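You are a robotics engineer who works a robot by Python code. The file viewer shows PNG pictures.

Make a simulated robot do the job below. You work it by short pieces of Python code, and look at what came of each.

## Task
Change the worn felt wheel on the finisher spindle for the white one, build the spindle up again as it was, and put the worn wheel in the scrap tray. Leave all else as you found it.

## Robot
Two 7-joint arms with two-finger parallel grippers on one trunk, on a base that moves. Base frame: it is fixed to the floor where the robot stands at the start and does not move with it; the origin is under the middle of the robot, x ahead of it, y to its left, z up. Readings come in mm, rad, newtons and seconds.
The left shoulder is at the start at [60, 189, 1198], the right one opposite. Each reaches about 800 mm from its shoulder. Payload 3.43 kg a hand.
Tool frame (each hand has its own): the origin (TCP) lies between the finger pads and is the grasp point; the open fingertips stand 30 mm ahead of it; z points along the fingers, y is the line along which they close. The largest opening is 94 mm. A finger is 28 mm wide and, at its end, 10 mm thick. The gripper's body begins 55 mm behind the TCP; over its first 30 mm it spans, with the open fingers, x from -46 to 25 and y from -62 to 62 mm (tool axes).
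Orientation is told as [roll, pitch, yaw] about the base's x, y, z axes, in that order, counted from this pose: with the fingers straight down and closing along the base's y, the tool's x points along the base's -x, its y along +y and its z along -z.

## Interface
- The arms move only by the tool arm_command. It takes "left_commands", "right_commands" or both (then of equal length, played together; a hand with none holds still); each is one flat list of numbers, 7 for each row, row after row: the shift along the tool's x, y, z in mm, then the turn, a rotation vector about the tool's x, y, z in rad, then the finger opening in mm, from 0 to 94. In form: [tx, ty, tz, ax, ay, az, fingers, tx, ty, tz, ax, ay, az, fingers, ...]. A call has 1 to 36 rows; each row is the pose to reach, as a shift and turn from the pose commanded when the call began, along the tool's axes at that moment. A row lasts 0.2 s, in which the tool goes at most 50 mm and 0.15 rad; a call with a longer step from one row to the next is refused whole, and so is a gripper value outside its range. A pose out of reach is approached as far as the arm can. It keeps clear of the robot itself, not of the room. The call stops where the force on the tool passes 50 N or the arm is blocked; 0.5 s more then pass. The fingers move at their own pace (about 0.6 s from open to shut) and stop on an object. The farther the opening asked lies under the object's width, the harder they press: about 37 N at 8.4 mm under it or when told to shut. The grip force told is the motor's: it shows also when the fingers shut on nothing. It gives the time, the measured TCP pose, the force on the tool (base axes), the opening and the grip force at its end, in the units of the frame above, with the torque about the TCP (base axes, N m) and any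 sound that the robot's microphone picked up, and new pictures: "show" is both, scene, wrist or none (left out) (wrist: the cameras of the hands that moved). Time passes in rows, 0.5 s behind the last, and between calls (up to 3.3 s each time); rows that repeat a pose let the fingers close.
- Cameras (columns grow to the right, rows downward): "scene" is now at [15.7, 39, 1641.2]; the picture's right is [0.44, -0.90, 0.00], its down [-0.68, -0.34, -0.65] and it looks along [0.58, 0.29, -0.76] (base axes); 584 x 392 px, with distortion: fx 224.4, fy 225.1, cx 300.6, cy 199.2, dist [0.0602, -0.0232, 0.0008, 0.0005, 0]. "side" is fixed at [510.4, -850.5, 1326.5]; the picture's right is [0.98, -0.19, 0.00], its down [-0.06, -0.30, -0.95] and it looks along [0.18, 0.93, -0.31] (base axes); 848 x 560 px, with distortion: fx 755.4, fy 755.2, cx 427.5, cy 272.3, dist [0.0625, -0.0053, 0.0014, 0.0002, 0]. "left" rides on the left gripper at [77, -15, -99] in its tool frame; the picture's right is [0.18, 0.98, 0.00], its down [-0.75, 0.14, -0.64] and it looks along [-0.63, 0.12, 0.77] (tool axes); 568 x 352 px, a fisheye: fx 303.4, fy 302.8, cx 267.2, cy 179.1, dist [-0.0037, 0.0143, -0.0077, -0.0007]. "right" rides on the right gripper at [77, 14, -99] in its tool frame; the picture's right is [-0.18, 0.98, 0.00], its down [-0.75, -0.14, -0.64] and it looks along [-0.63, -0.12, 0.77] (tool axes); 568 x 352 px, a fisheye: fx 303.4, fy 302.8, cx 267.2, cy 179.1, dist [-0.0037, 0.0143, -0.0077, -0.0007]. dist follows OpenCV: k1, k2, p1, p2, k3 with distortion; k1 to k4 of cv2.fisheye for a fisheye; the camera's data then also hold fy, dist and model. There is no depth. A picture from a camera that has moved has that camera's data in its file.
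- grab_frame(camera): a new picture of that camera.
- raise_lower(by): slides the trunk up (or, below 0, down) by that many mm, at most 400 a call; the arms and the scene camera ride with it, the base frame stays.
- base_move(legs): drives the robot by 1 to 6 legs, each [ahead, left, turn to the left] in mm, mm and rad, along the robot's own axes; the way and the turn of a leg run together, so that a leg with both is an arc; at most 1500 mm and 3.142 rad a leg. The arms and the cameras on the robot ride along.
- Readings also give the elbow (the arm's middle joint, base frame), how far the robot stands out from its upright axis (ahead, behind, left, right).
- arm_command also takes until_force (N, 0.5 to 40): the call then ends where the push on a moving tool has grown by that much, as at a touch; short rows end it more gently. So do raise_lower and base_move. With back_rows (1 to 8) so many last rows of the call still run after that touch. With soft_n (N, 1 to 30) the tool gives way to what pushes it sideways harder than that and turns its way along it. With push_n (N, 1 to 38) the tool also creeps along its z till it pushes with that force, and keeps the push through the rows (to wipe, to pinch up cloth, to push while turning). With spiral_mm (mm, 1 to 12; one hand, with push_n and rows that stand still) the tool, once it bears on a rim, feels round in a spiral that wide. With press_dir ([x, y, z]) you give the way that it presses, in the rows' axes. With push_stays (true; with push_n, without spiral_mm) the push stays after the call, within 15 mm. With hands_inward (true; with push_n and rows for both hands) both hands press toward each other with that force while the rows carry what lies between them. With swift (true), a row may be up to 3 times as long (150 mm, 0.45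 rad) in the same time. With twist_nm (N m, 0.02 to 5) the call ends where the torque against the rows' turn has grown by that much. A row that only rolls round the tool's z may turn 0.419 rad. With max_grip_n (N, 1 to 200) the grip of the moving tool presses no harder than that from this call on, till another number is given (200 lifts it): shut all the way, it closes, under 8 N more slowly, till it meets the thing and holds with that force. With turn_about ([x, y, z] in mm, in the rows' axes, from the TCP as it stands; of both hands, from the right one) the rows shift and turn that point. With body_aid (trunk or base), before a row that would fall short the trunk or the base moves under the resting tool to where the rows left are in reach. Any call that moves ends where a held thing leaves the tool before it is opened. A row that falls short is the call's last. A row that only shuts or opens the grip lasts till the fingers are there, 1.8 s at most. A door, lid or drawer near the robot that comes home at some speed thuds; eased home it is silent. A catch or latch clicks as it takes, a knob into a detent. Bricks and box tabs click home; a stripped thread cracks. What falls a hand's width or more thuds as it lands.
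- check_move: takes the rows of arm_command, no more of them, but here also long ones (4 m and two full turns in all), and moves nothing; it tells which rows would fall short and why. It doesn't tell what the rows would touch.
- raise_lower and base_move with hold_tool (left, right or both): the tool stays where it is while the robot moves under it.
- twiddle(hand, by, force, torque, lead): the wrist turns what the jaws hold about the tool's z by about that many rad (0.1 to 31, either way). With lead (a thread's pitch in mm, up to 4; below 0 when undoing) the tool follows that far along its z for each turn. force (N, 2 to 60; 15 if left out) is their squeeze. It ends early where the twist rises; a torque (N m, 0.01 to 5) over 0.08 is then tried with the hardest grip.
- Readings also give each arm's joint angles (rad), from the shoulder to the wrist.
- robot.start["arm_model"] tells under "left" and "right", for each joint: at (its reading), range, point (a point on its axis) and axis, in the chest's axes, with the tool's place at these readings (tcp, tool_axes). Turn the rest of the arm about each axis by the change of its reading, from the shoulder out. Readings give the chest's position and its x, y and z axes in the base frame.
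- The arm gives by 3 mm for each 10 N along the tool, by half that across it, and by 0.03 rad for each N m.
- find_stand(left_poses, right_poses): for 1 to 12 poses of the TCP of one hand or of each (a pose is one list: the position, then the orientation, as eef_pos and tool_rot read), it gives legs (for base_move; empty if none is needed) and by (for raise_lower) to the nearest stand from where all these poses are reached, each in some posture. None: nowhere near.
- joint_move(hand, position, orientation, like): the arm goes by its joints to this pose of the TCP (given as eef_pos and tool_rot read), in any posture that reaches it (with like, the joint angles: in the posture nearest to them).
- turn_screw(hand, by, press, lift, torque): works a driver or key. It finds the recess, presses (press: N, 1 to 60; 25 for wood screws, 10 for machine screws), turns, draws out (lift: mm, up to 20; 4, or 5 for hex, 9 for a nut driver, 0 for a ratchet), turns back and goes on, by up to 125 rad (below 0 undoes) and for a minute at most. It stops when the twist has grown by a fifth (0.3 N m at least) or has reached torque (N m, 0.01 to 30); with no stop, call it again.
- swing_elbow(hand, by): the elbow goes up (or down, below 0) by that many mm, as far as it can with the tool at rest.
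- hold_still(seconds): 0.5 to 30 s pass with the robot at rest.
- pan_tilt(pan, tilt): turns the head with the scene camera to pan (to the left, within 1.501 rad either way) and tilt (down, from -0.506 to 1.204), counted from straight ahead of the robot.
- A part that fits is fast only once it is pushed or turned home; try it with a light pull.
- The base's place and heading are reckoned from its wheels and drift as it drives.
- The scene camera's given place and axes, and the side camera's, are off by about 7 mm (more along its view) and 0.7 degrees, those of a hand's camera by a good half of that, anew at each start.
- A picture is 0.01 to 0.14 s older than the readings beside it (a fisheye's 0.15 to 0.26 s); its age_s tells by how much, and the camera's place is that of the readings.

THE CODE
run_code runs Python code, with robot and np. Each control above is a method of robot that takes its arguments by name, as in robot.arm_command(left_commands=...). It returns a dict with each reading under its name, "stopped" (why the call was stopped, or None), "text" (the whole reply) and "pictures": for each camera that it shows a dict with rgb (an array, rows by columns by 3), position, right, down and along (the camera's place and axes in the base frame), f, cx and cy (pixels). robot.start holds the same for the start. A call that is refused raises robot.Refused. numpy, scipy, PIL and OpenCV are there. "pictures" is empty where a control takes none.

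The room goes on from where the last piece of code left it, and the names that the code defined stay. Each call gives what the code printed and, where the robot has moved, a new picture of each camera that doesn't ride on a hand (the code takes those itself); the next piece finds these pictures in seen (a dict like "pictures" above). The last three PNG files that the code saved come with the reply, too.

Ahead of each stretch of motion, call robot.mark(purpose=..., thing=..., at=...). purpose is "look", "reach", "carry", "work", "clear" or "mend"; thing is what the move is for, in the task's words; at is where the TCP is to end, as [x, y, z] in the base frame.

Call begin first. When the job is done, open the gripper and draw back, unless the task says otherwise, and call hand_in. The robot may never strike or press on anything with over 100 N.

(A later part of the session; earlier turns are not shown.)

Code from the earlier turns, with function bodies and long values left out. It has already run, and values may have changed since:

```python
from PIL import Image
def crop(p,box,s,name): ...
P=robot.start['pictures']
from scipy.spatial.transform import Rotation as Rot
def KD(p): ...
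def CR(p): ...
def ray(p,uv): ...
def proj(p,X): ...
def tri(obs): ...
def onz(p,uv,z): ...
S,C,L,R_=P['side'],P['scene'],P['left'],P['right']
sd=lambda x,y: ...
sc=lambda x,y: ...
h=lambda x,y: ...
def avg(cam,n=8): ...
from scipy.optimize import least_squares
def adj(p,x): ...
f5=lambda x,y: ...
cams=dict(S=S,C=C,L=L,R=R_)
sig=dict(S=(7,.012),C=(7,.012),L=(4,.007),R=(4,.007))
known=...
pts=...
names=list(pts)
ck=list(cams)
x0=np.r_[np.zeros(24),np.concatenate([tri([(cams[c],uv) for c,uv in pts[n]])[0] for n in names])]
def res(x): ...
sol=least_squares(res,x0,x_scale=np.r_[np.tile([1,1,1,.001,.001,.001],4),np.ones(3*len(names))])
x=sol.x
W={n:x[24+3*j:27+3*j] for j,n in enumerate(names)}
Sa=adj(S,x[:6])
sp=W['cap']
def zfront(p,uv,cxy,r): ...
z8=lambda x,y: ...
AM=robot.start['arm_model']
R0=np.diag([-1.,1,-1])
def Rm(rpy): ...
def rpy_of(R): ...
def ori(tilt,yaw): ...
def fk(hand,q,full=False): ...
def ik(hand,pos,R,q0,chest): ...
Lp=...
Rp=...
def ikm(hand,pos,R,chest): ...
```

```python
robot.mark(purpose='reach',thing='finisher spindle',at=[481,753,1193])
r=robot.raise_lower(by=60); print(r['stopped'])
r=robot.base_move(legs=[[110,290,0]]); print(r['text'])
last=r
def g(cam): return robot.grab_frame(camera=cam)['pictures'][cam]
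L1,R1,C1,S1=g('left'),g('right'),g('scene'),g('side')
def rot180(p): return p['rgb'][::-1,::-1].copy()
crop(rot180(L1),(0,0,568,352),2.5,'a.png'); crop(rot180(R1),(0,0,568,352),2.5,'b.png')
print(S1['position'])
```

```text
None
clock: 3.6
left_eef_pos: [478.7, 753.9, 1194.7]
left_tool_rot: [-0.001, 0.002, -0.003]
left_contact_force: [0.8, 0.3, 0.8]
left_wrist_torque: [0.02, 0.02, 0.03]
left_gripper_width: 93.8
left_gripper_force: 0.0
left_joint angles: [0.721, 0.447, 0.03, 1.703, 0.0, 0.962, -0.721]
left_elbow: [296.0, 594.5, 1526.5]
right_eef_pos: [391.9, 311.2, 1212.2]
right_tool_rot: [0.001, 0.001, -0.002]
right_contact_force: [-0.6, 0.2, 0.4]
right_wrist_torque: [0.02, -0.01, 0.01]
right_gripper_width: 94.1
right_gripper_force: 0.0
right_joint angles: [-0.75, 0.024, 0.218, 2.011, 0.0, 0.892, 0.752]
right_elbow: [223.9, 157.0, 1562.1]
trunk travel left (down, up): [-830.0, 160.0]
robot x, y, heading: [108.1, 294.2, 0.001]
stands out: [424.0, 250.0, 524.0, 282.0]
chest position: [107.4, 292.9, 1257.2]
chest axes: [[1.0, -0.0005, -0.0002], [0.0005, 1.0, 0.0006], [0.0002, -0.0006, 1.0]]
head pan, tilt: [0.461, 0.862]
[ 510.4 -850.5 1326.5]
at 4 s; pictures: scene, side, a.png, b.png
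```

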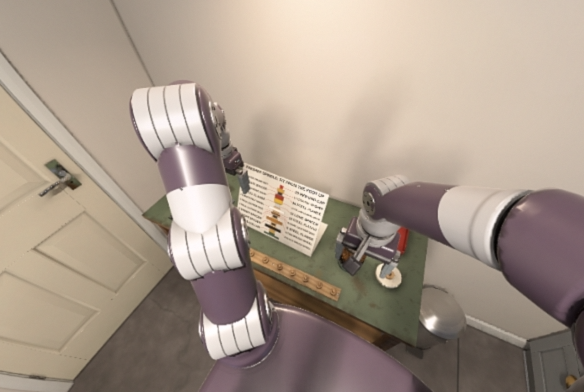

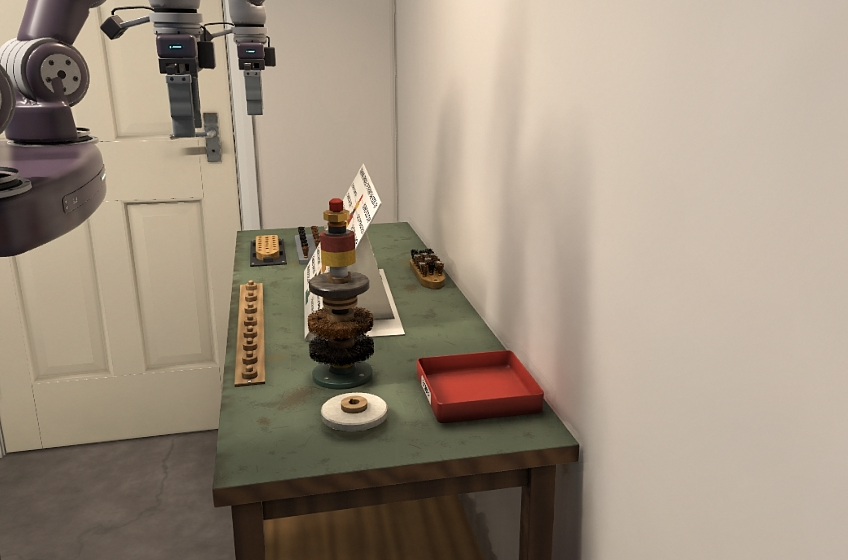

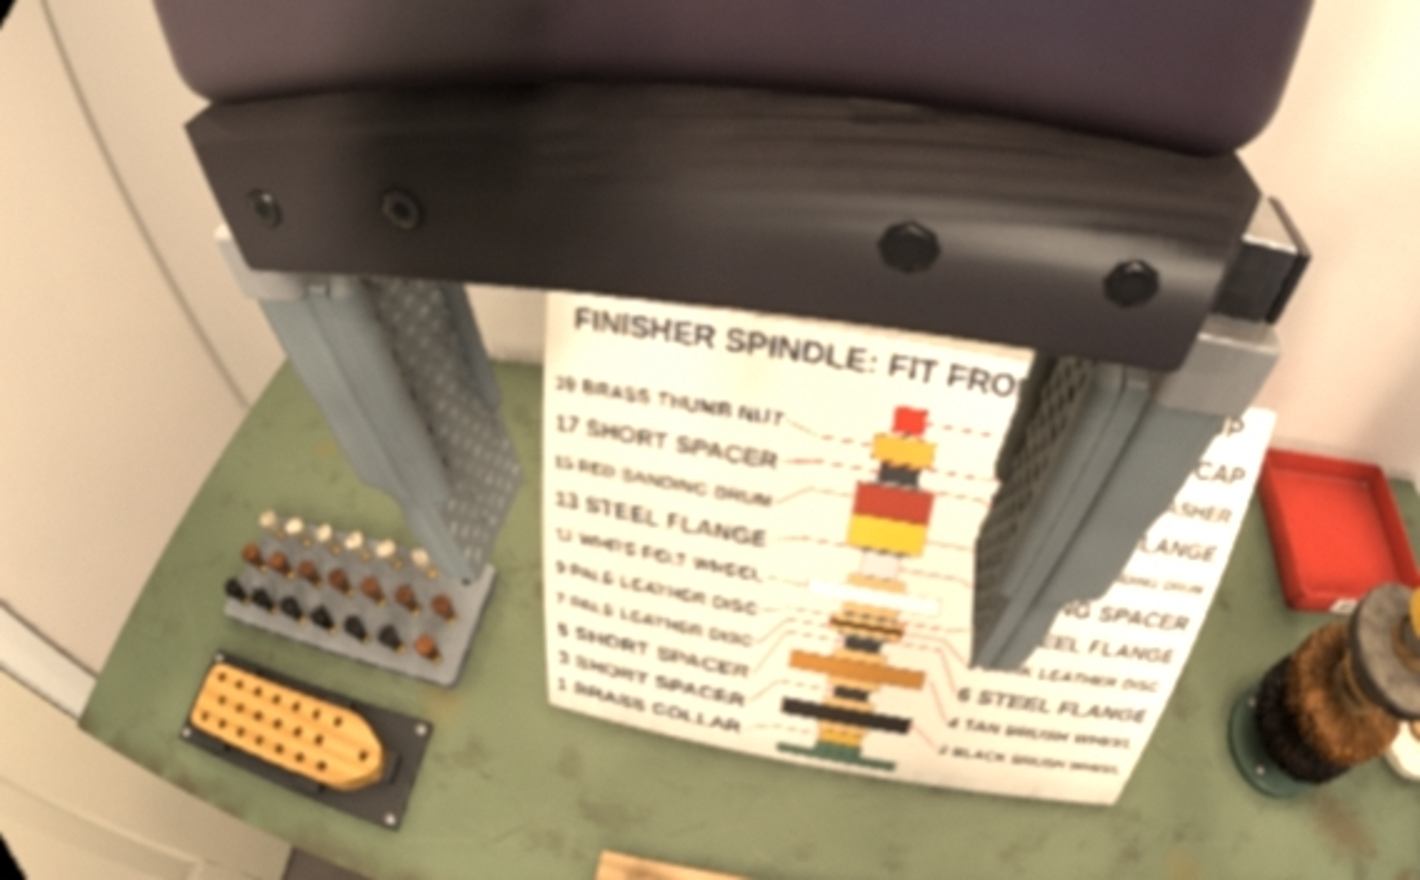

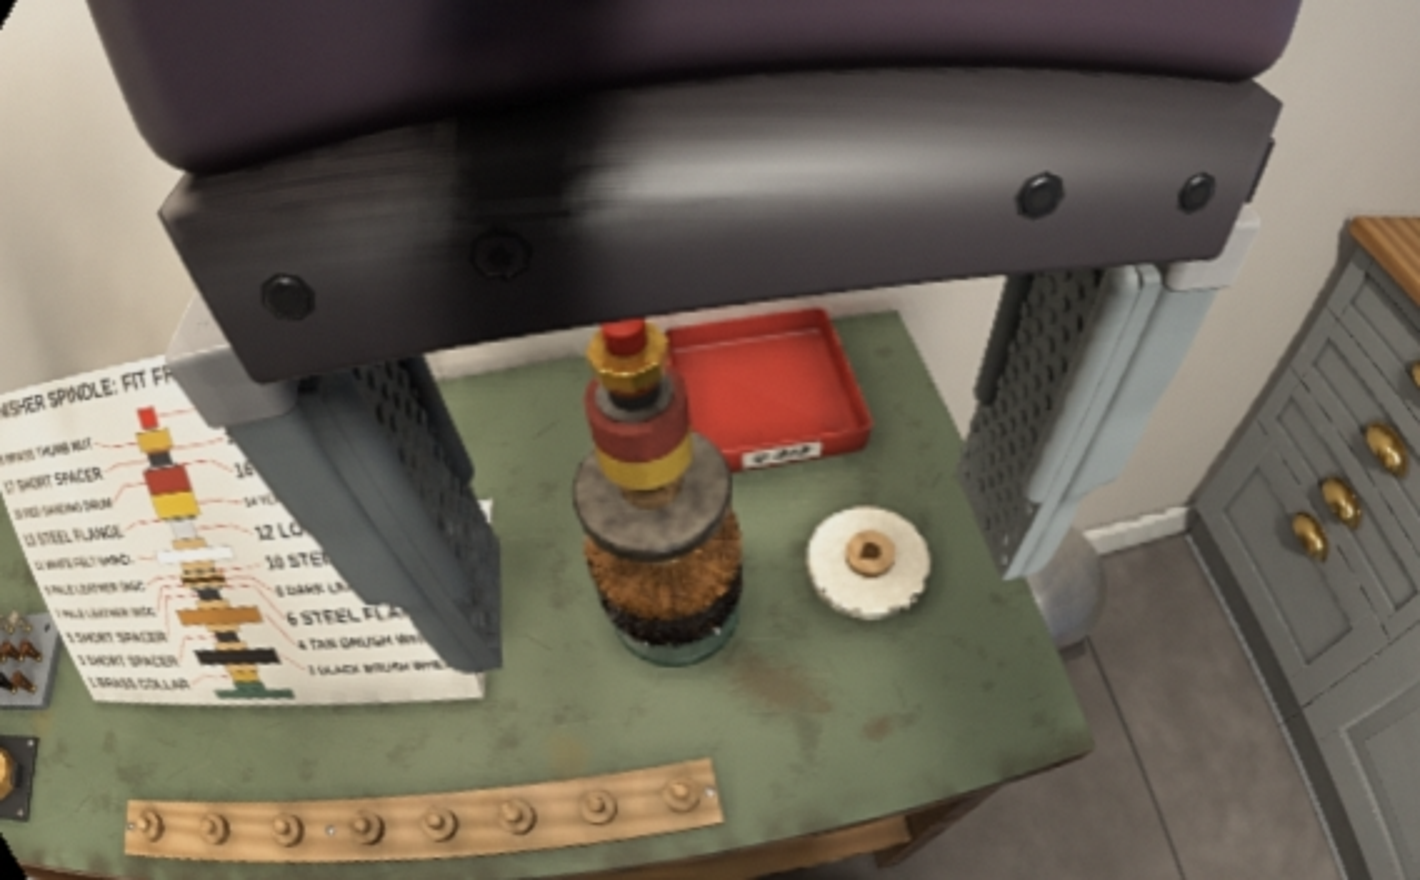

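```python
from PIL import ImageDraw
def toolpose(r,hand): return np.array(r[hand+'_eef_pos'],float),Rm(r[hand+'_tool_rot'])
NOM={}
for hand,p in(('left',L1),('right',R1)):
    t,R=toolpose(last,hand)
    p0=P[hand]; t0,R0_=toolpose(robot.start,hand)
    print(hand,R.T@(p['position']-t),R0_.T@(p0['position']-t0)); print(CR(p)@R); print(CR(p0)@R0_)
    NOM[hand]=(R.T@(p['position']-t),CR(p)@R)
def zoom(p,box,s,name,pts=None,lines=None,flip=False,grid=0,gain=1):
    a=p['rgb'] if isinstance(p,dict) else p
    a=np.clip(a.astype(float)*gain,0,255).astype(np.uint8)
    im=Image.fromarray(a).crop(box); im=im.resize((int(im.width*s),int(im.height*s)),Image.BICUBIC); d=ImageDraw.Draw(im)
    T=lambda uv:((uv[0]+.5-box[0])*s,(uv[1]+.5-box[1])*s)
    if pts is not None:
        for uv in pts:
            x,y=T(uv); d.line([x-5,y,x+5,y],fill=(0,255,255)); d.line([x,y-5,x,y+5],fill=(0,255,255))
    if lines is not None:
        for ln in lines: d.line([T(uv) for uv in ln],fill=(0,255,255))
    if flip: im=im.rotate(180)
    if name: im.save(name)
    return im
def side_by_side(ims,name):
    Wd=sum(i.width for i in ims); H=max(i.height for i in ims); o=Image.new('RGB',(Wd,H)); x=0
    for i in ims: o.paste(i,(x,0)); x+=i.width
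    o.save(name)
fp=np.array([[sx*14,sy*47,30] for sx in(1,-1) for sy in(1,-1)]+[[14,57,30],[14,-57,30]],float)
for hand,p,nm,bs in(('left',L1,'a.png',[(130,70,210,180),(340,105,420,215)]),('right',R1,'b.png',[(125,105,205,215),(350,70,430,180)])):
    t,R=toolpose(last,hand); uv=proj(p,t+fp@R.T); print(uv)
    side_by_side([zoom(p,b,8,None,pts=uv) for b in bs],nm)
```

```text
left [ 75.96 -14.13 -98.43] [ 76.79 -11.57 -99.12]
[[ 0.19  0.98 -0.  ]
 [-0.75  0.14 -0.64]
 [-0.63  0.12  0.77]]
[[ 0.18  0.98 -0.  ]
 [-0.75  0.14 -0.64]
 [-0.63  0.12  0.77]]
right [  76.43   16.05 -100.31] [ 76.5   14.4  -98.28]
[[-0.18  0.98  0.  ]
 [-0.75 -0.14 -0.64]
 [-0.63 -0.12  0.77]]
[[-0.18  0.98  0.  ]
 [-0.75 -0.14 -0.64]
 [-0.63 -0.12  0.77]]
[[364.13 124.69]
 [173.48  92.65]
 [346.12 167.84]
 [172.5  141.57]
 [381.38 128.58]
 [153.53  90.43]]
[[356.02  93.11]
 [168.07 124.6 ]
 [357.35 141.55]
 [185.86 167.24]
 [375.87  90.91]
 [151.14 128.4 ]]
at 4 s; pictures: a.png, b.png
```

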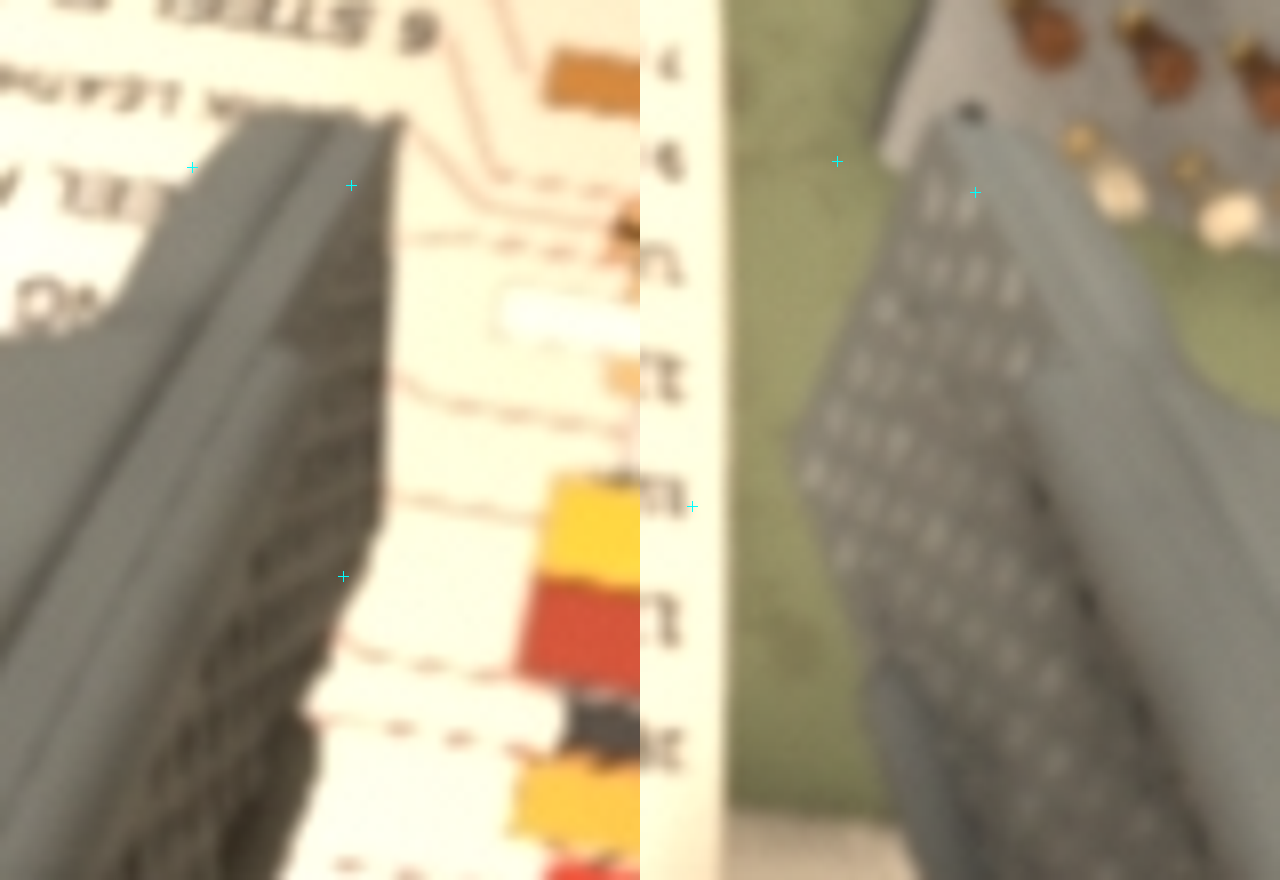

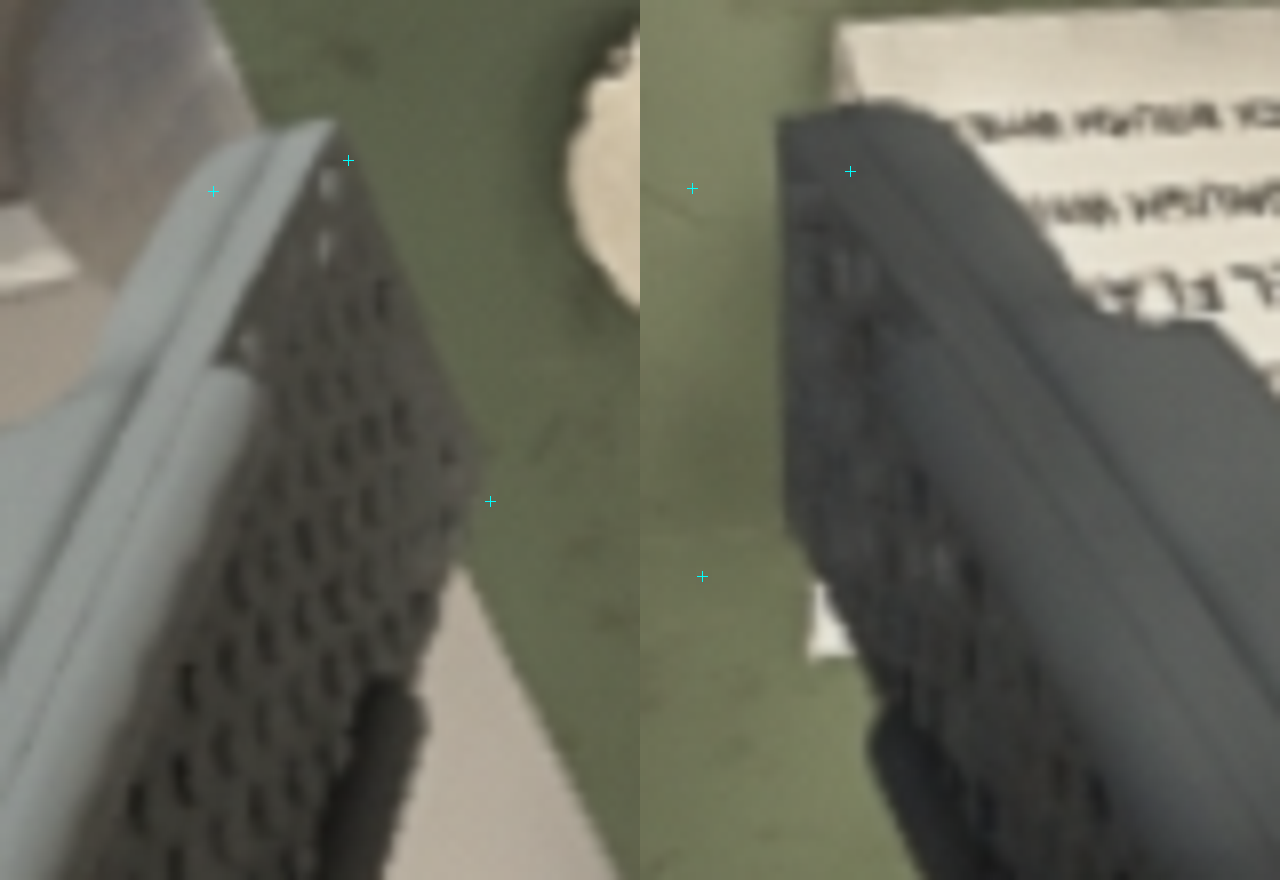

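```python
from scipy.spatial.transform import Slerp
CMD={}
MNT={'left':np.array([77,-15,-99.]),'right':np.array([77,14,-99.])}
for hand,p in(('left',L1),('right',R1)):
    t,R=toolpose(last,hand); Rc=Rm([0,0,0])
    t2=p['position']-Rc@MNT[hand]; print(hand,t,t2,p['position'])
    CMD[hand]=dict(p=(t+t2)/2,R=Rc,g=94.)
def plan(hand,wps,acc=500.):
    """wps: list of dict(p,o(rpy or None),g,v(mm/s),b(blend mm)); returns poses at 0.2 s"""
    c=CMD[hand]; Ps=[c['p'].copy()];Rs=[c['R']];Gs=[c['g']];Vs=[0];Bs=[0]
    for w in wps:
        Ps.append(np.array(w['p'],float) if w.get('p') is not None else Ps[-1].copy())
        o=w.get('o'); Rs.append(Rs[-1] if o is None else (o if np.ndim(o)==2 else Rm(o)))
        Gs.append(w.get('g',Gs[-1])); Vs.append(w.get('v',200)); Bs.append(w.get('b',0))
    n=len(Ps); rot=Rot.from_matrix(np.array(Rs)); sl=Slerp(np.arange(n),rot)
    Ln=[max(np.linalg.norm(Ps[i+1]-Ps[i]),330*(rot[i].inv()*rot[i+1]).magnitude(),1e-3) for i in range(n-1)]
    cum=np.r_[0,np.cumsum(Ln)]; s=np.linspace(0,cum[-1],max(int(cum[-1]*2),20)); u=np.interp(s,cum,np.arange(n))
    lin=lambda ss:np.array([np.interp(ss,cum,[p[k] for p in Ps]) for k in range(3)]).T
    X=lin(s)
    for i in range(1,n-1):
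        b=min(Bs[i],Ln[i-1]*.5 if Bs[i-1]>0 else Ln[i-1],Ln[i]*.5 if Bs[i+1]>0 else Ln[i])
        if b>0:
            m=np.abs(s-cum[i])<b; t=((s[m]-cum[i]+b)/(2*b))[:,None]
            X[m]=(1-t)**2*lin(cum[i]-b)+2*t*(1-t)*Ps[i]+t**2*lin(cum[i]+b)
    v=np.array(Vs)[np.minimum(np.floor(u).astype(int)+1,n-1)].astype(float); ds=s[1]-s[0]; v[0]=v[-1]=5
    for i in range(1,len(s)): v[i]=min(v[i],np.sqrt(v[i-1]**2+2*acc*ds))
    for i in range(len(s)-2,-1,-1): v[i]=min(v[i],np.sqrt(v[i+1]**2+2*acc*ds))
    T=np.r_[0,np.cumsum(2*ds/(v[1:]+v[:-1]))]; N=max(1,int(np.ceil(T[-1]/.2-.15)))
    return dict(T=T,X=X,u=u,sl=sl,Gs=Gs,N=N)
def sample(pl,N=None):
    N=N or pl['N']; out=[]
    for t in np.linspace(0,pl['T'][-1],N+1)[1:]:
        uu=float(np.clip(np.interp(t,pl['T'],pl['u']),0,len(pl['Gs'])-1))
        out.append((np.array([np.interp(t,pl['T'],pl['X'][:,k]) for k in range(3)]),pl['sl'](uu).as_matrix(),float(np.interp(uu,np.arange(len(pl['Gs'])),pl['Gs']))))
    return out
def rows_of(hand,poses):
    c=CMD[hand]; o=[]
    for p,R,gr in poses: o+=list(c['R'].T@(p-c['p']))+list(Rot.from_matrix(c['R'].T@R).as_rotvec())+[float(np.clip(gr,0,94))]
    return [float(v) for v in o]
LOG=[]; SHOTS=[]
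def report(r,hands):
    for hd in hands:
        t,R=toolpose(r,hd); c=CMD[hd]
        print(hd,'t=%.1f'%r['clock'],'cmd',c['p'],'read-cmd',t-c['p'],'rot',1000*Rot.from_matrix(R@c['R'].T).as_rotvec(),'F',np.array(r[hd+'_contact_force']),'T',np.array(r[hd+'_wrist_torque']),'w',r[hd+'_gripper_width'],'gf',r[hd+'_gripper_force'])
    ex=[l for l in r['text'].split('\n') if not any(l.startswith(k) for k in('left_','right_','clock','trunk travel','robot x','stands out','chest','head pan'))]
    if r['stopped'] or ex: print('STOP:',r['stopped'],'|',' / '.join(ex))
def go(left=None,right=None,check=False,hold=0,quiet=False,**kw):
    global last
    ps={hd:sample(plan(hd,w)) for hd,w in(('left',left),('right',right)) if w is not None}
    N=max(len(v) for v in ps.values())+hold
    for hd in ps: ps[hd]+=[ps[hd][-1]]*(N-len(ps[hd]))
    args={hd+'_commands':rows_of(hd,ps[hd]) for hd in ps}
    if check:
        print(N,'rows',robot.check_move(**args)['text']); return ps
    r=robot.arm_command(**args,**kw); last=r
    for hd in ps:
        p,R,gr=ps[hd][-1]; CMD[hd]=dict(p=p,R=R,g=gr)
    LOG.append((r,{k:dict(v) for k,v in CMD.items()}))
    if not quiet or r['stopped']: report(r,ps)
    return r
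def shot(cam,tag=''):
    p=g(cam); p['cmd']={k:dict(v) for k,v in CMD.items()}; p['r']={k:v for k,v in last.items() if k!='pictures'}; p['tag']=tag; p['cam']=cam; SHOTS.append(p); return p
L1.update(cmd={k:dict(v) for k,v in CMD.items()},r=last,tag='stand',cam='left'); R1.update(cmd=L1['cmd'],r=last,tag='stand',cam='right'); SHOTS+=[L1,R1]
wl=[dict(p=[560,520,1180],b=80),dict(p=[604,344,1135],o=ori(0,0),g=60)]
wr=[dict(p=[430,200,1150],o=ori(20,25),b=60),dict(p=[519,197,1050],o=ori(45,60))]
ps=go(wl,wr,check=True)
for hd in ps:
    q=np.array(last[hd+'_joint angles'])
    for p,R,_ in ps[hd][::3]+[ps[hd][-1]]:
        q,e=ik(hd,p,R,q,np.array(last['chest position'])); print(hd,p,q,round(e,1))
```

```text
left [ 478.7  753.9 1194.7] [ 479.9  755.1 1194.3] [ 402.9  740.1 1293.3]
right [ 391.9  311.2 1212.2] [ 392.6  313.3 1213.6] [ 315.6  327.3 1312.6]
13 rows every row is in reach
left [ 482.76  744.44 1193.88] [ 0.7   0.45  0.01  1.72  0.    0.95 -0.7 ] 0.0
left [ 518.06  641.86 1187.54] [ 0.43  0.39  0.03  1.84  0.    0.89 -0.43] 0.0
left [ 555.07  530.5  1177.94] [ 0.13  0.41  0.03  1.83  0.    0.87 -0.13] 0.0
left [ 585.17  419.32 1154.26] [-0.14  0.53  0.04  1.71  0.    0.86  0.14] 0.0
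left [ 604.  344. 1135.] [-0.3   0.66  0.04  1.55  0.    0.89  0.3 ] 0.0
left [ 604.  344. 1135.] [-0.3   0.66  0.04  1.55  0.    0.89  0.3 ] 0.0
right [ 394.4   305.87 1209.32] [-0.73  0.12  0.04  2.14 -0.01  0.83  0.72] 0.0
right [ 416.43  240.34 1172.61] [-0.53 -0.06  0.22  2.33 -0.09  0.43  0.34] 0.0
right [ 448.39  199.59 1129.37] [-0.22 -0.06  0.44  2.37 -1.49 -0.16  1.18] 0.0
right [ 490.54  197.96 1081.98] [ 0.    0.15  0.63  2.17 -1.15 -0.54  0.35] 0.0
right [ 519.  197. 1050.] [ 0.11  0.37  0.66  1.98 -1.29 -0.74  0.19] 0.0
right [ 519.  197. 1050.] [ 0.11  0.37  0.66  1.98 -1.29 -0.74  0.19] 0.0
at 4 s; pictures: scene, side
```

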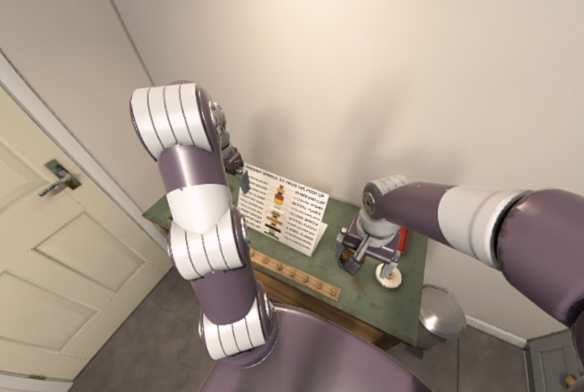

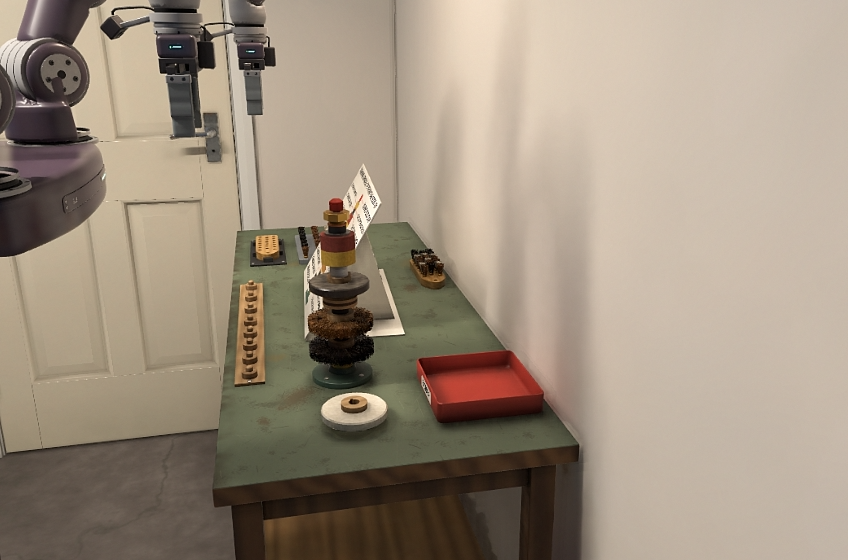

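```python
wr=[dict(p=[450,215,1120],o=ori(38,21),b=50),dict(p=[519,197,1050],o=ori(45,60),g=70)]
robot.mark(purpose='reach',thing='red end cap',at=[604,344,1135])
r=go(wl,wr); print(r['left_joint angles'],r['right_joint angles'],r['chest position'])
L2,R2,S2=shot('left','over cap'),shot('right','wait'),shot('side')
for hd,p in(('left',L2),('right',R2)): print(p['position']-CMD[hd]['R']@MNT[hd]-CMD[hd]['p'])
def full(p,name,**k): return zoom(p,(0,0,568,352),2.5,name,flip=True,**k)
full(L2,'a.png'); full(R2,'b.png')
```

```text
left t=5.9 cmd [ 604.  344. 1135.] read-cmd [-61.8 225.9  47.5] rot [-2.  2. -1.] F [0.  0.9 0.1] T [-0.01  0.    0.  ] w 93.8 gf 0.0
right t=5.9 cmd [ 519.  197. 1050.] read-cmd [-83.8  45.6  95.8] rot [-169.23  258.24 -767.02] F [-0.3 -0.1  0.5] T [-0.03 -0.03 -0.02] w 94.1 gf 0.0
STOP: None | right hand out of reach, approached as far as the arm can: row 6 (row 6: joint 2 at its end (1 is at the shoulder); short by 9.0 mm and 0.052 rad) / left joints allow a turn about the tool's z of: [2.793, -3.142] / right joints allow a turn about the tool's z of: [1.571, -5.585]
[0.232, 0.368, 0.058, 1.843, 0.0, 0.874, -0.232] [-0.553, -0.305, 0.667, 2.257, -1.148, 0.119, 1.407] [110.0, 292.5, 1257.3]
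[-63.  227.2  47.7]
[-123.25  128.88  132.44]
at 6 s; pictures: scene, side, a.png, b.png
```

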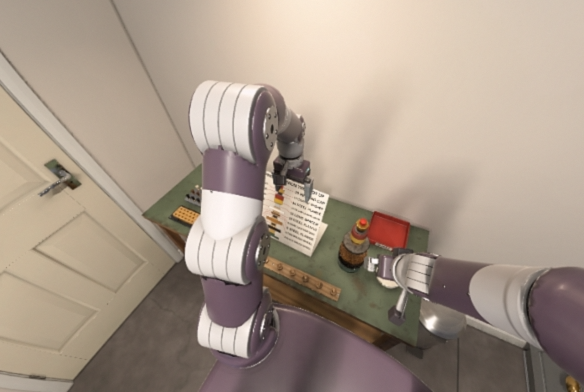

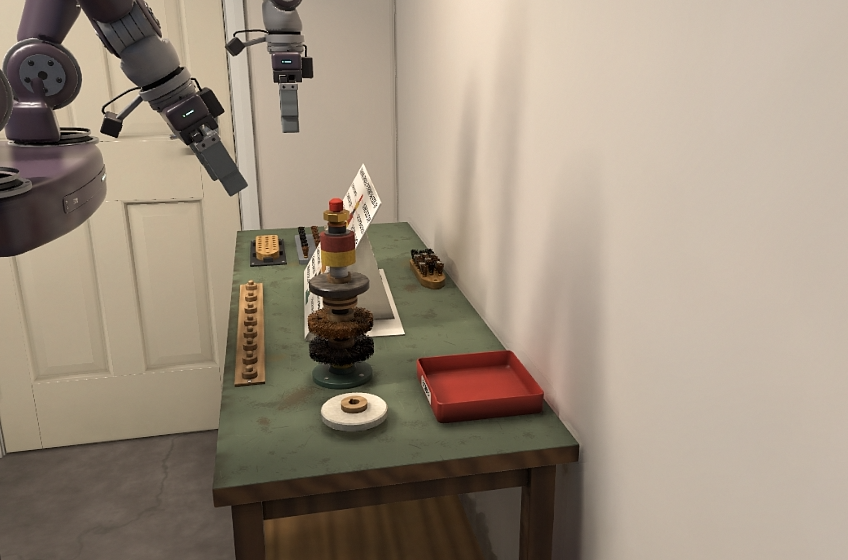

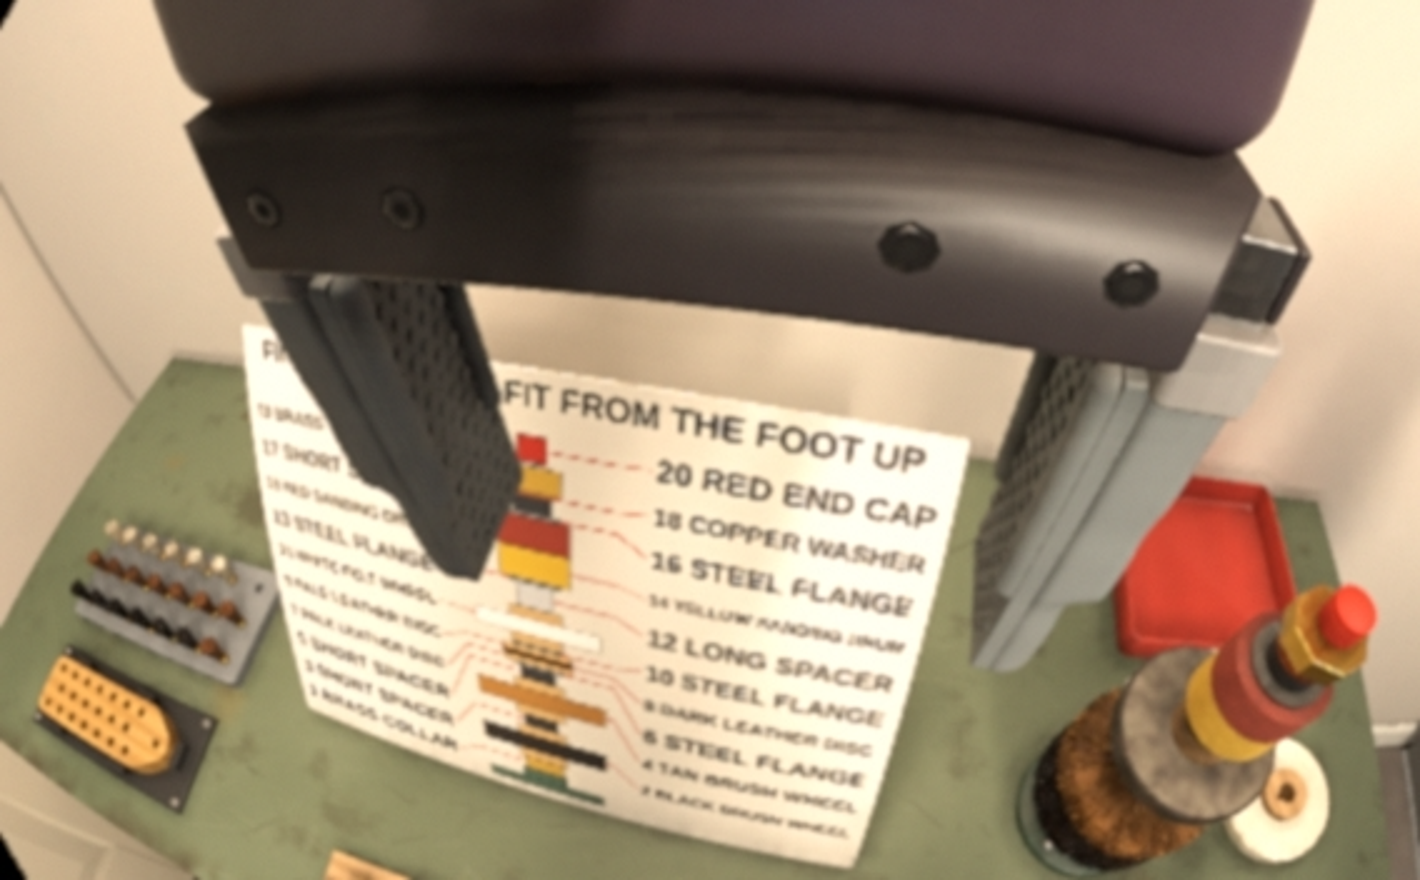

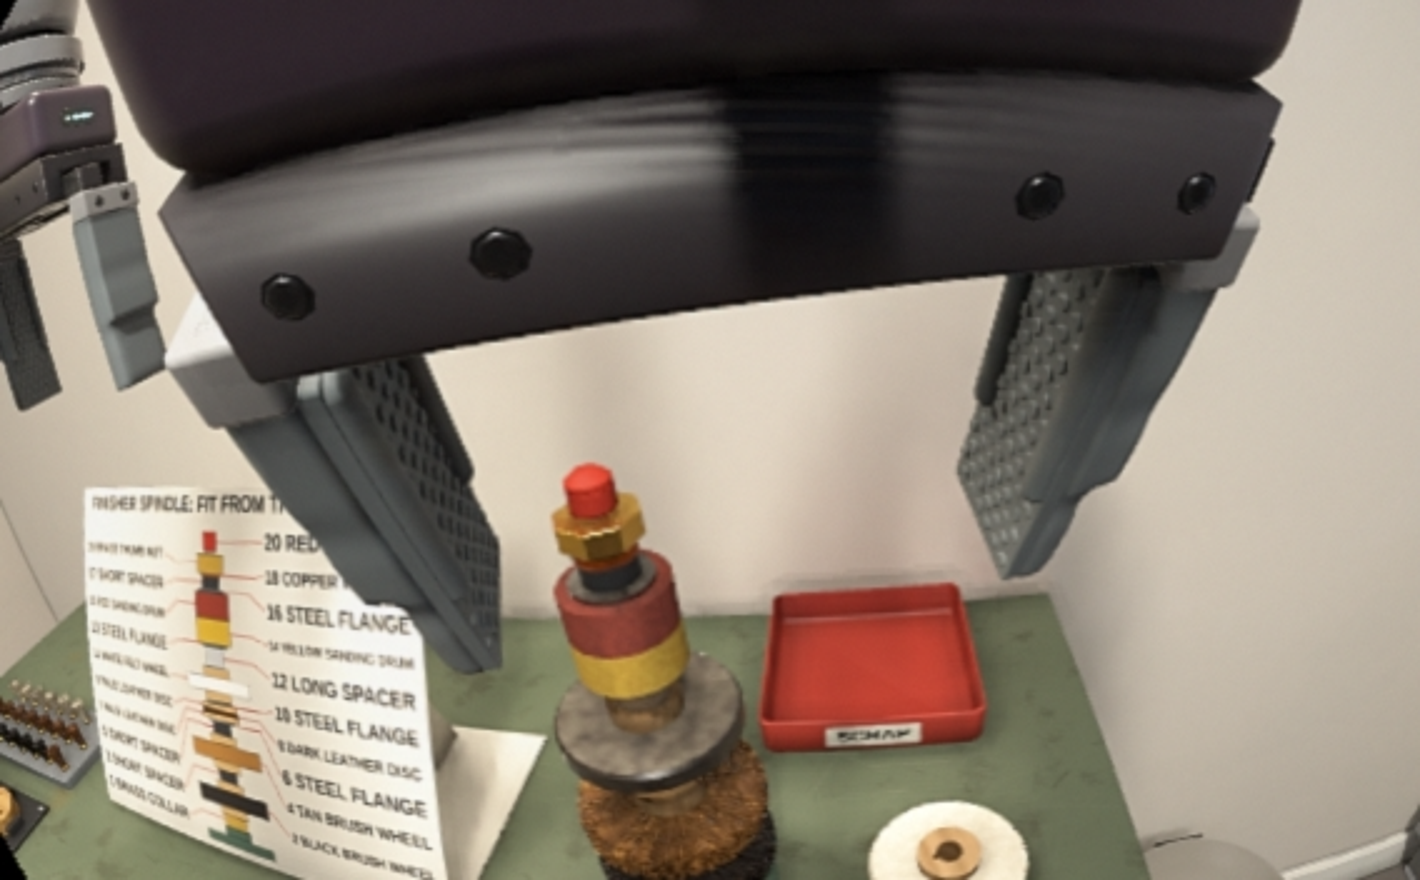

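```python
CMD=dict(L1['cmd']); CMD={k:dict(v) for k,v in CMD.items()}
psl=sample(plan('left',wl)); psr=sample(plan('right',wr))
def readpose(hand,r=None,p=None):
    r=r or last; t,R=toolpose(r,hand); p=p or g(hand)
    R2=CR(p).T@NOM[hand][1]; Rmn=Rot.from_matrix([R,R2]).mean().as_matrix()
    return t,p['position']-R2@MNT[hand],Rmn
print(psl[5][0],readpose('left')[:2]); print(psr[5][0],rpy_of(psr[5][1]),readpose('right')[:2],rpy_of(readpose('right')[2]))
CMD['left']=dict(p=psl[5][0],R=psl[5][1],g=94.)
a,b,Rr=readpose('right'); CMD['right']=dict(p=(a+b)/2,R=Rr,g=94.)
for p in(L2,R2,S2): p['cmd']={k:dict(v) for k,v in CMD.items()}
wl=[dict(p=[604,344,1135],o=ori(0,0),g=60)]
wr=[dict(p=[519,197,1050],o=ori(45,60),g=70)]
ps=go(wl,wr,check=True)
```

```text
[ 543.38  567.6  1182.44] (array([ 542.2,  569.9, 1182.5]), array([ 540.74,  570.97, 1182.47]))
[ 438.41  234.51 1138.64] [ 0.02 -0.53  0.28] (array([ 435.2,  242.6, 1145.8]), array([ 434.92,  243.46, 1146.01])) [ 0.03 -0.49  0.26]
9 rows right hand would fall short: row 2, 3, 4, 5, 6, 7, 8, 9 (row 2: joint 2 at its end (1 is at the shoulder); short by 12.0 mm and 0.07 rad; another posture of the arm reaches the last pose; with body_aid the robot looks for a place from which the rows are in reach)
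at 6 s; pictures: scene, side
```

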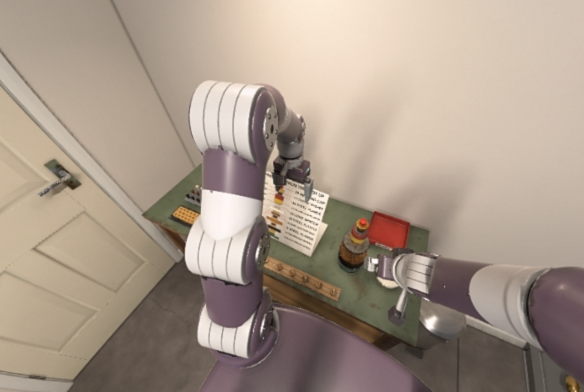

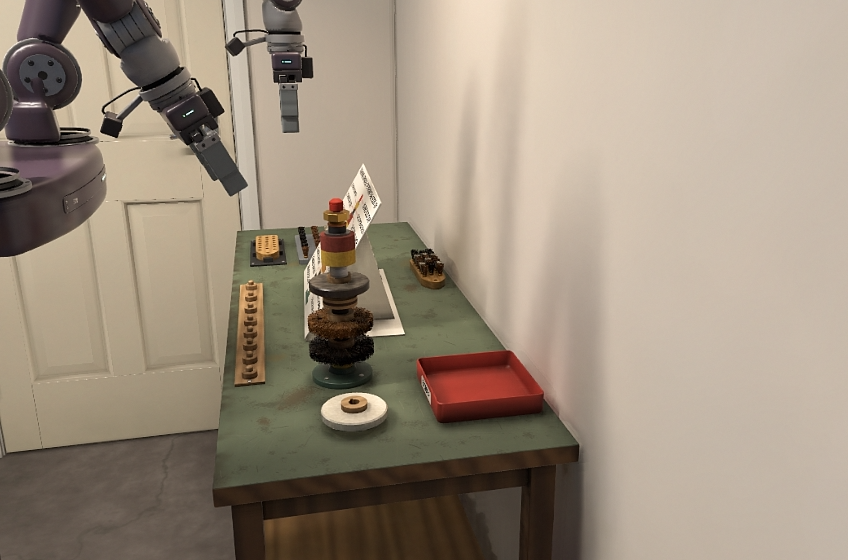

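```python
q0=np.array(last['right_joint angles']); q1=np.array([0.11,0.37,0.66,1.98,-1.29,-0.74,0.19]); ch=np.array(last['chest position'])
e0=CMD['right']['p']-(fk('right',q0)[0]+ch); print(e0)
wr=[]
for s in(.2,.4,.6,.8):
    p,R=fk('right',q0+(q1-q0)*s); wr.append(dict(p=p+ch+e0*(1-s),o=R,b=10)); print(wr[-1]['p'],np.degrees(rpy_of(R)))
wr.append(dict(p=[519,197,1050],o=ori(45,60),g=70))
ps=go(wl,wr,check=True)
```

```text
[-0.08  2.57 -1.24]
[ 455.7   243.51 1124.28] [  2.48 -26.74  24.86]
[ 475.23  239.03 1102.98] [  4.07 -27.97  34.03]
[ 492.96  229.71 1082.92] [  5.22 -31.7   42.47]
[ 508.29  215.73 1064.86] [  4.58 -37.64  50.58]
10 rows every row is in reach
at 6 s; pictures: scene, side
```

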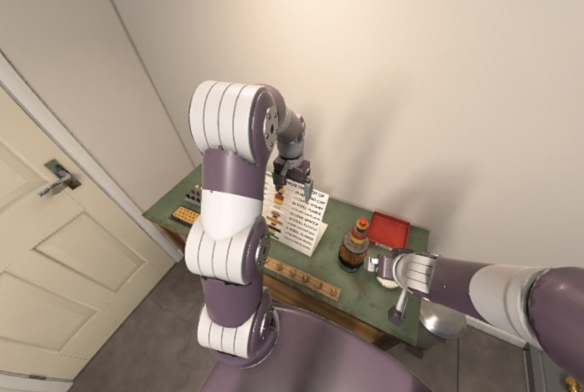

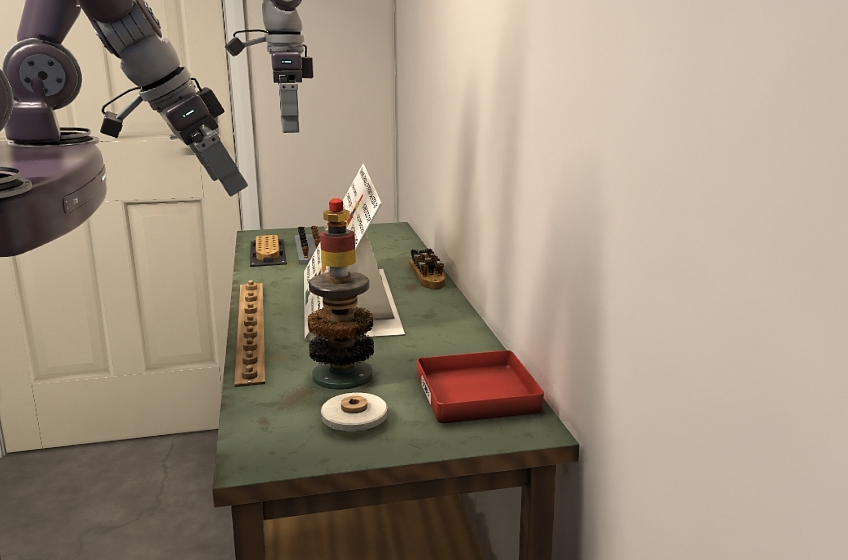

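```python
_go=go
def go(left=None,right=None,check=False,hold=0,nocheck=False,**kw):
    if check: return _go(left,right,check=True,hold=hold)
    if not nocheck:
        ps={hd:sample(plan(hd,w)) for hd,w in(('left',left),('right',right)) if w is not None}
        N=max(len(v) for v in ps.values())
        t=robot.check_move(**{hd+'_commands':rows_of(hd,ps[hd]+[ps[hd][-1]]*(N-len(ps[hd]))) for hd in ps})['text']
        if 'every row is in reach' not in t: raise RuntimeError(t)
    return _go(left,right,hold=hold,**kw)
r=go(wl,wr); print(r['left_joint angles'],r['right_joint angles'],r['chest position'])
L3,R3,S3=shot('left','over cap'),shot('right','wait'),shot('side')
for hd,p in(('left',L3),('right',R3)): print(p['position']-CMD[hd]['R']@MNT[hd]-CMD[hd]['p'])
full(L3,'a.png'); full(R3,'b.png')
```

```text
left t=9.3 cmd [ 604.  344. 1135.] read-cmd [-0.8 -0.1 -2. ] rot [ 0.  2. -1.] F [-0.7  0.2 -0.1] T [ 0.01 -0.01  0.  ] w 59.7 gf 0.1
right t=9.3 cmd [ 519.  197. 1050.] read-cmd [-0.3 -1.1  1.4] rot [-2.64 -5.82 -0.56] F [-0.3 -0.2 -0.4] T [ 0.   -0.06 -0.02] w 70.3 gf 0.1
STOP: None | left joints allow a turn about the tool's z of: [3.316, -2.618] / right joints allow a turn about the tool's z of: [2.967, -3.665]
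[-0.304, 0.656, 0.031, 1.569, 0.002, 0.89, 0.302] [0.117, 0.056, 1.11, 1.693, -1.454, -0.714, 0.389] [110.2, 291.3, 1257.3]
[ 0.2  2.2 -1.7]
[-2.15 -1.02  0.54]
at 9 s; pictures: scene, side, a.png, b.png
```

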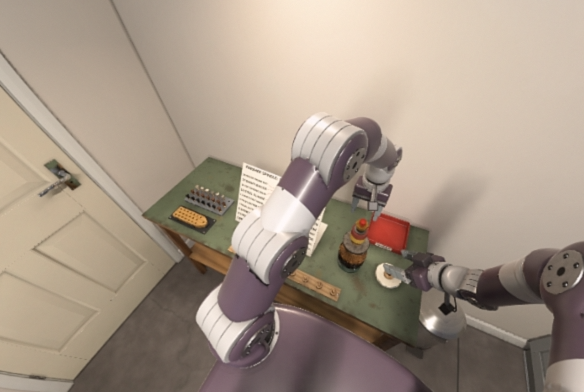

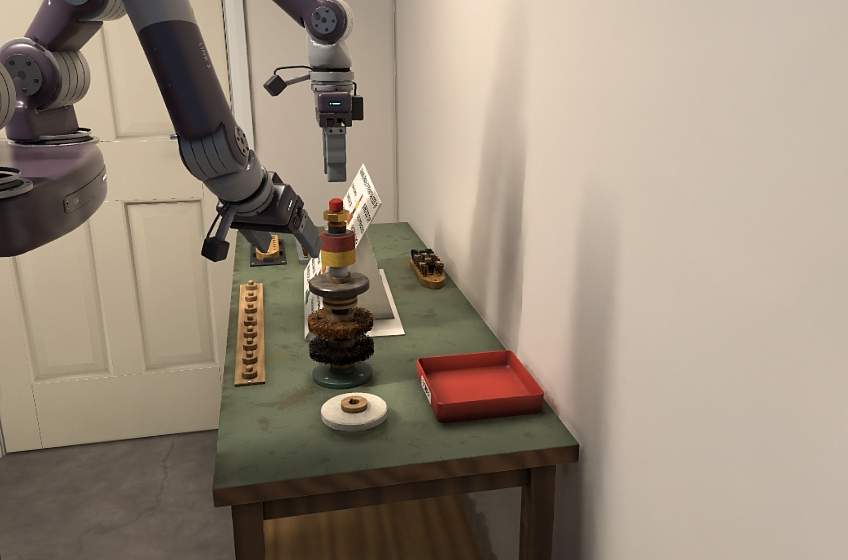

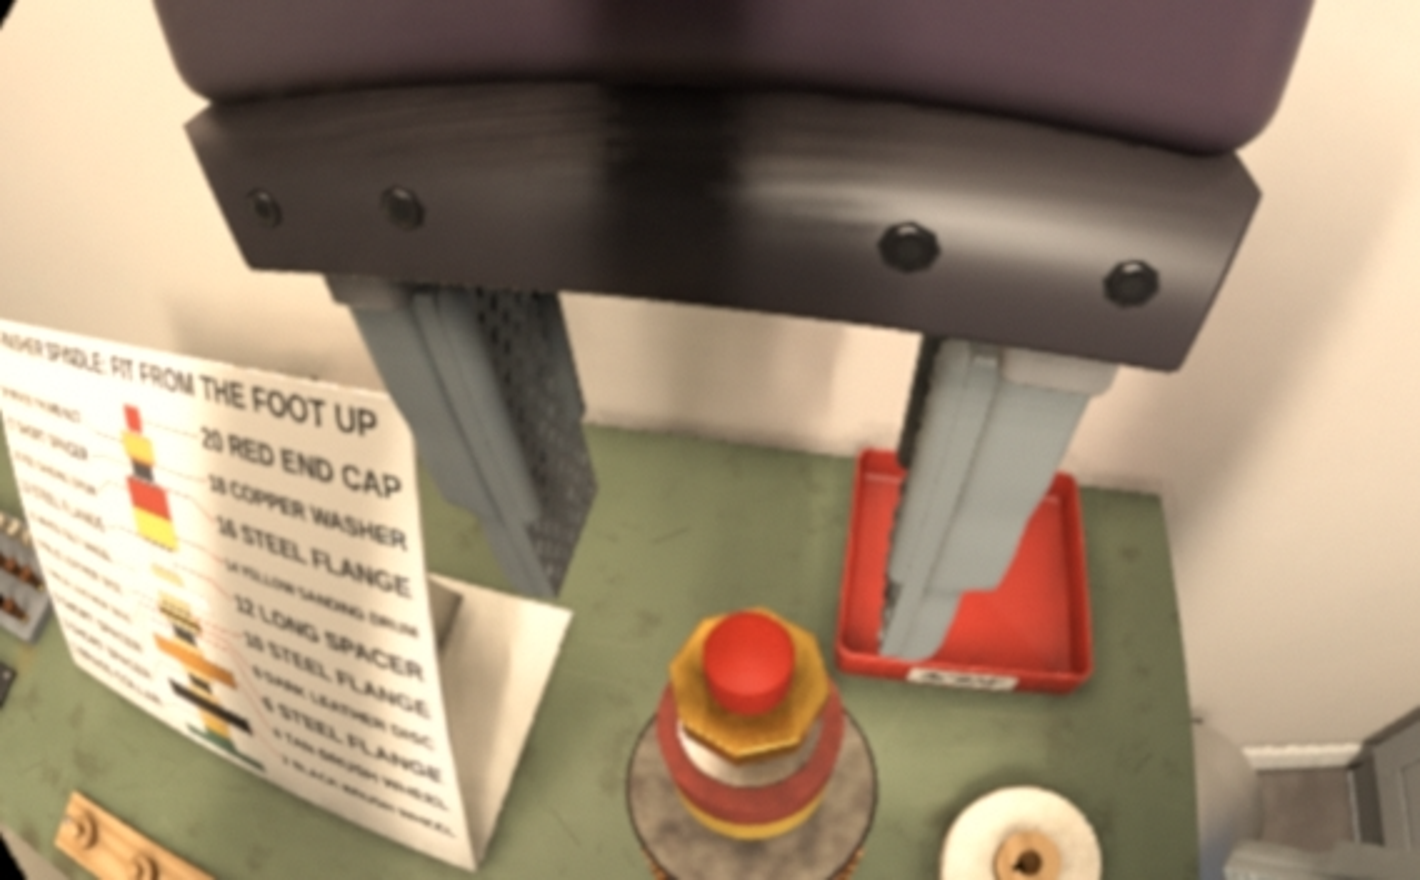

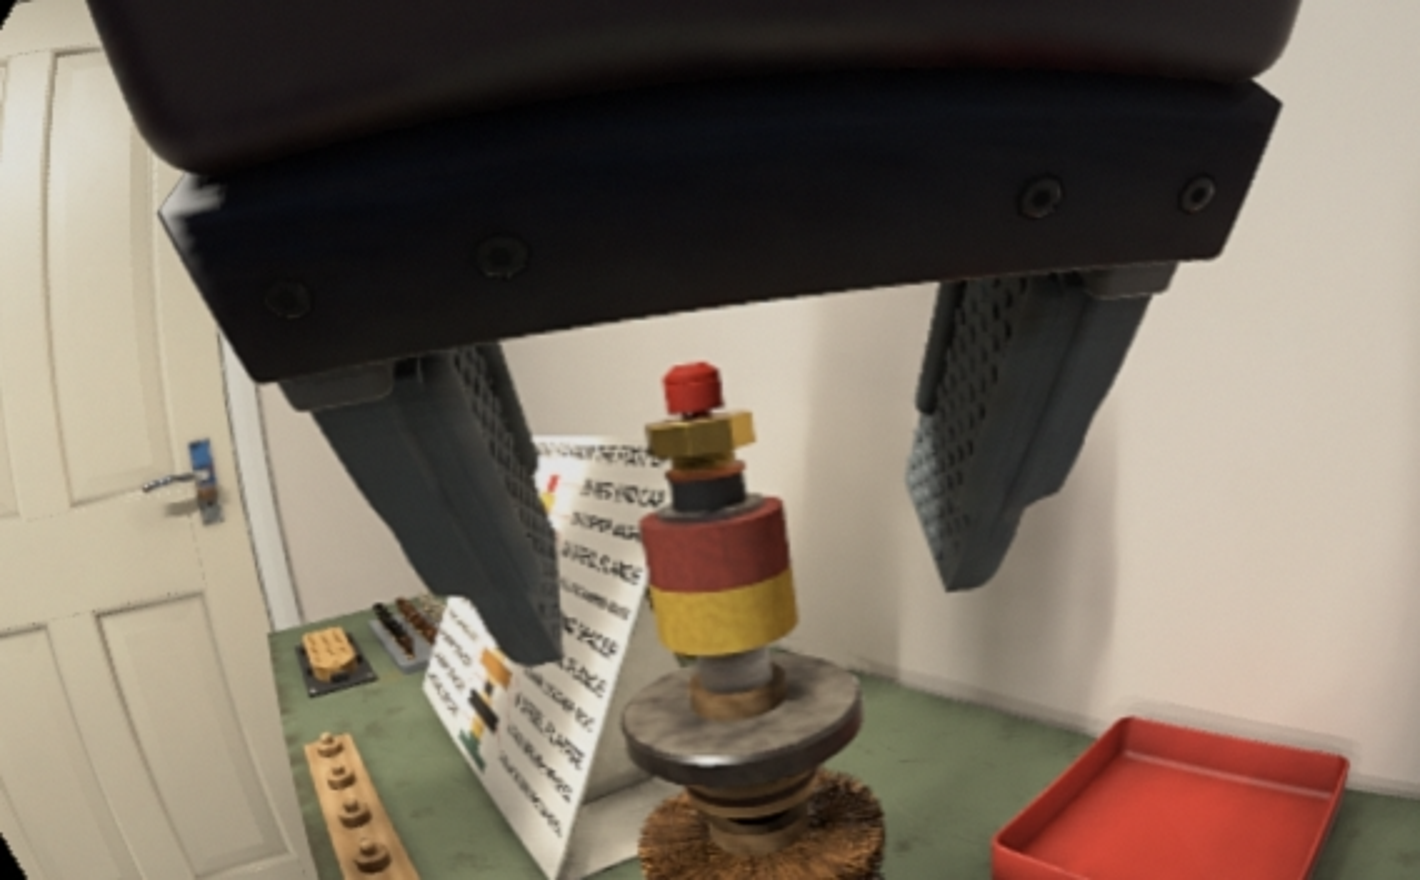

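```python
side_by_side([zoom(L3,b,8,None) for b in[(180,70,260,180),(310,95,390,205)]],'a.png')
side_by_side([zoom(R3,b,8,None,gain=1.3) for b in[(160,95,240,205),(320,70,400,180)]],'b.png')
side_by_side([zoom(L3,(220,0,320,125),7,None,flip=True),zoom(R3,(240,50,330,215),6,None,flip=True,gain=1.3)],'c.png')
```

```text
at 9 s; pictures: a.png, b.png, c.png
```

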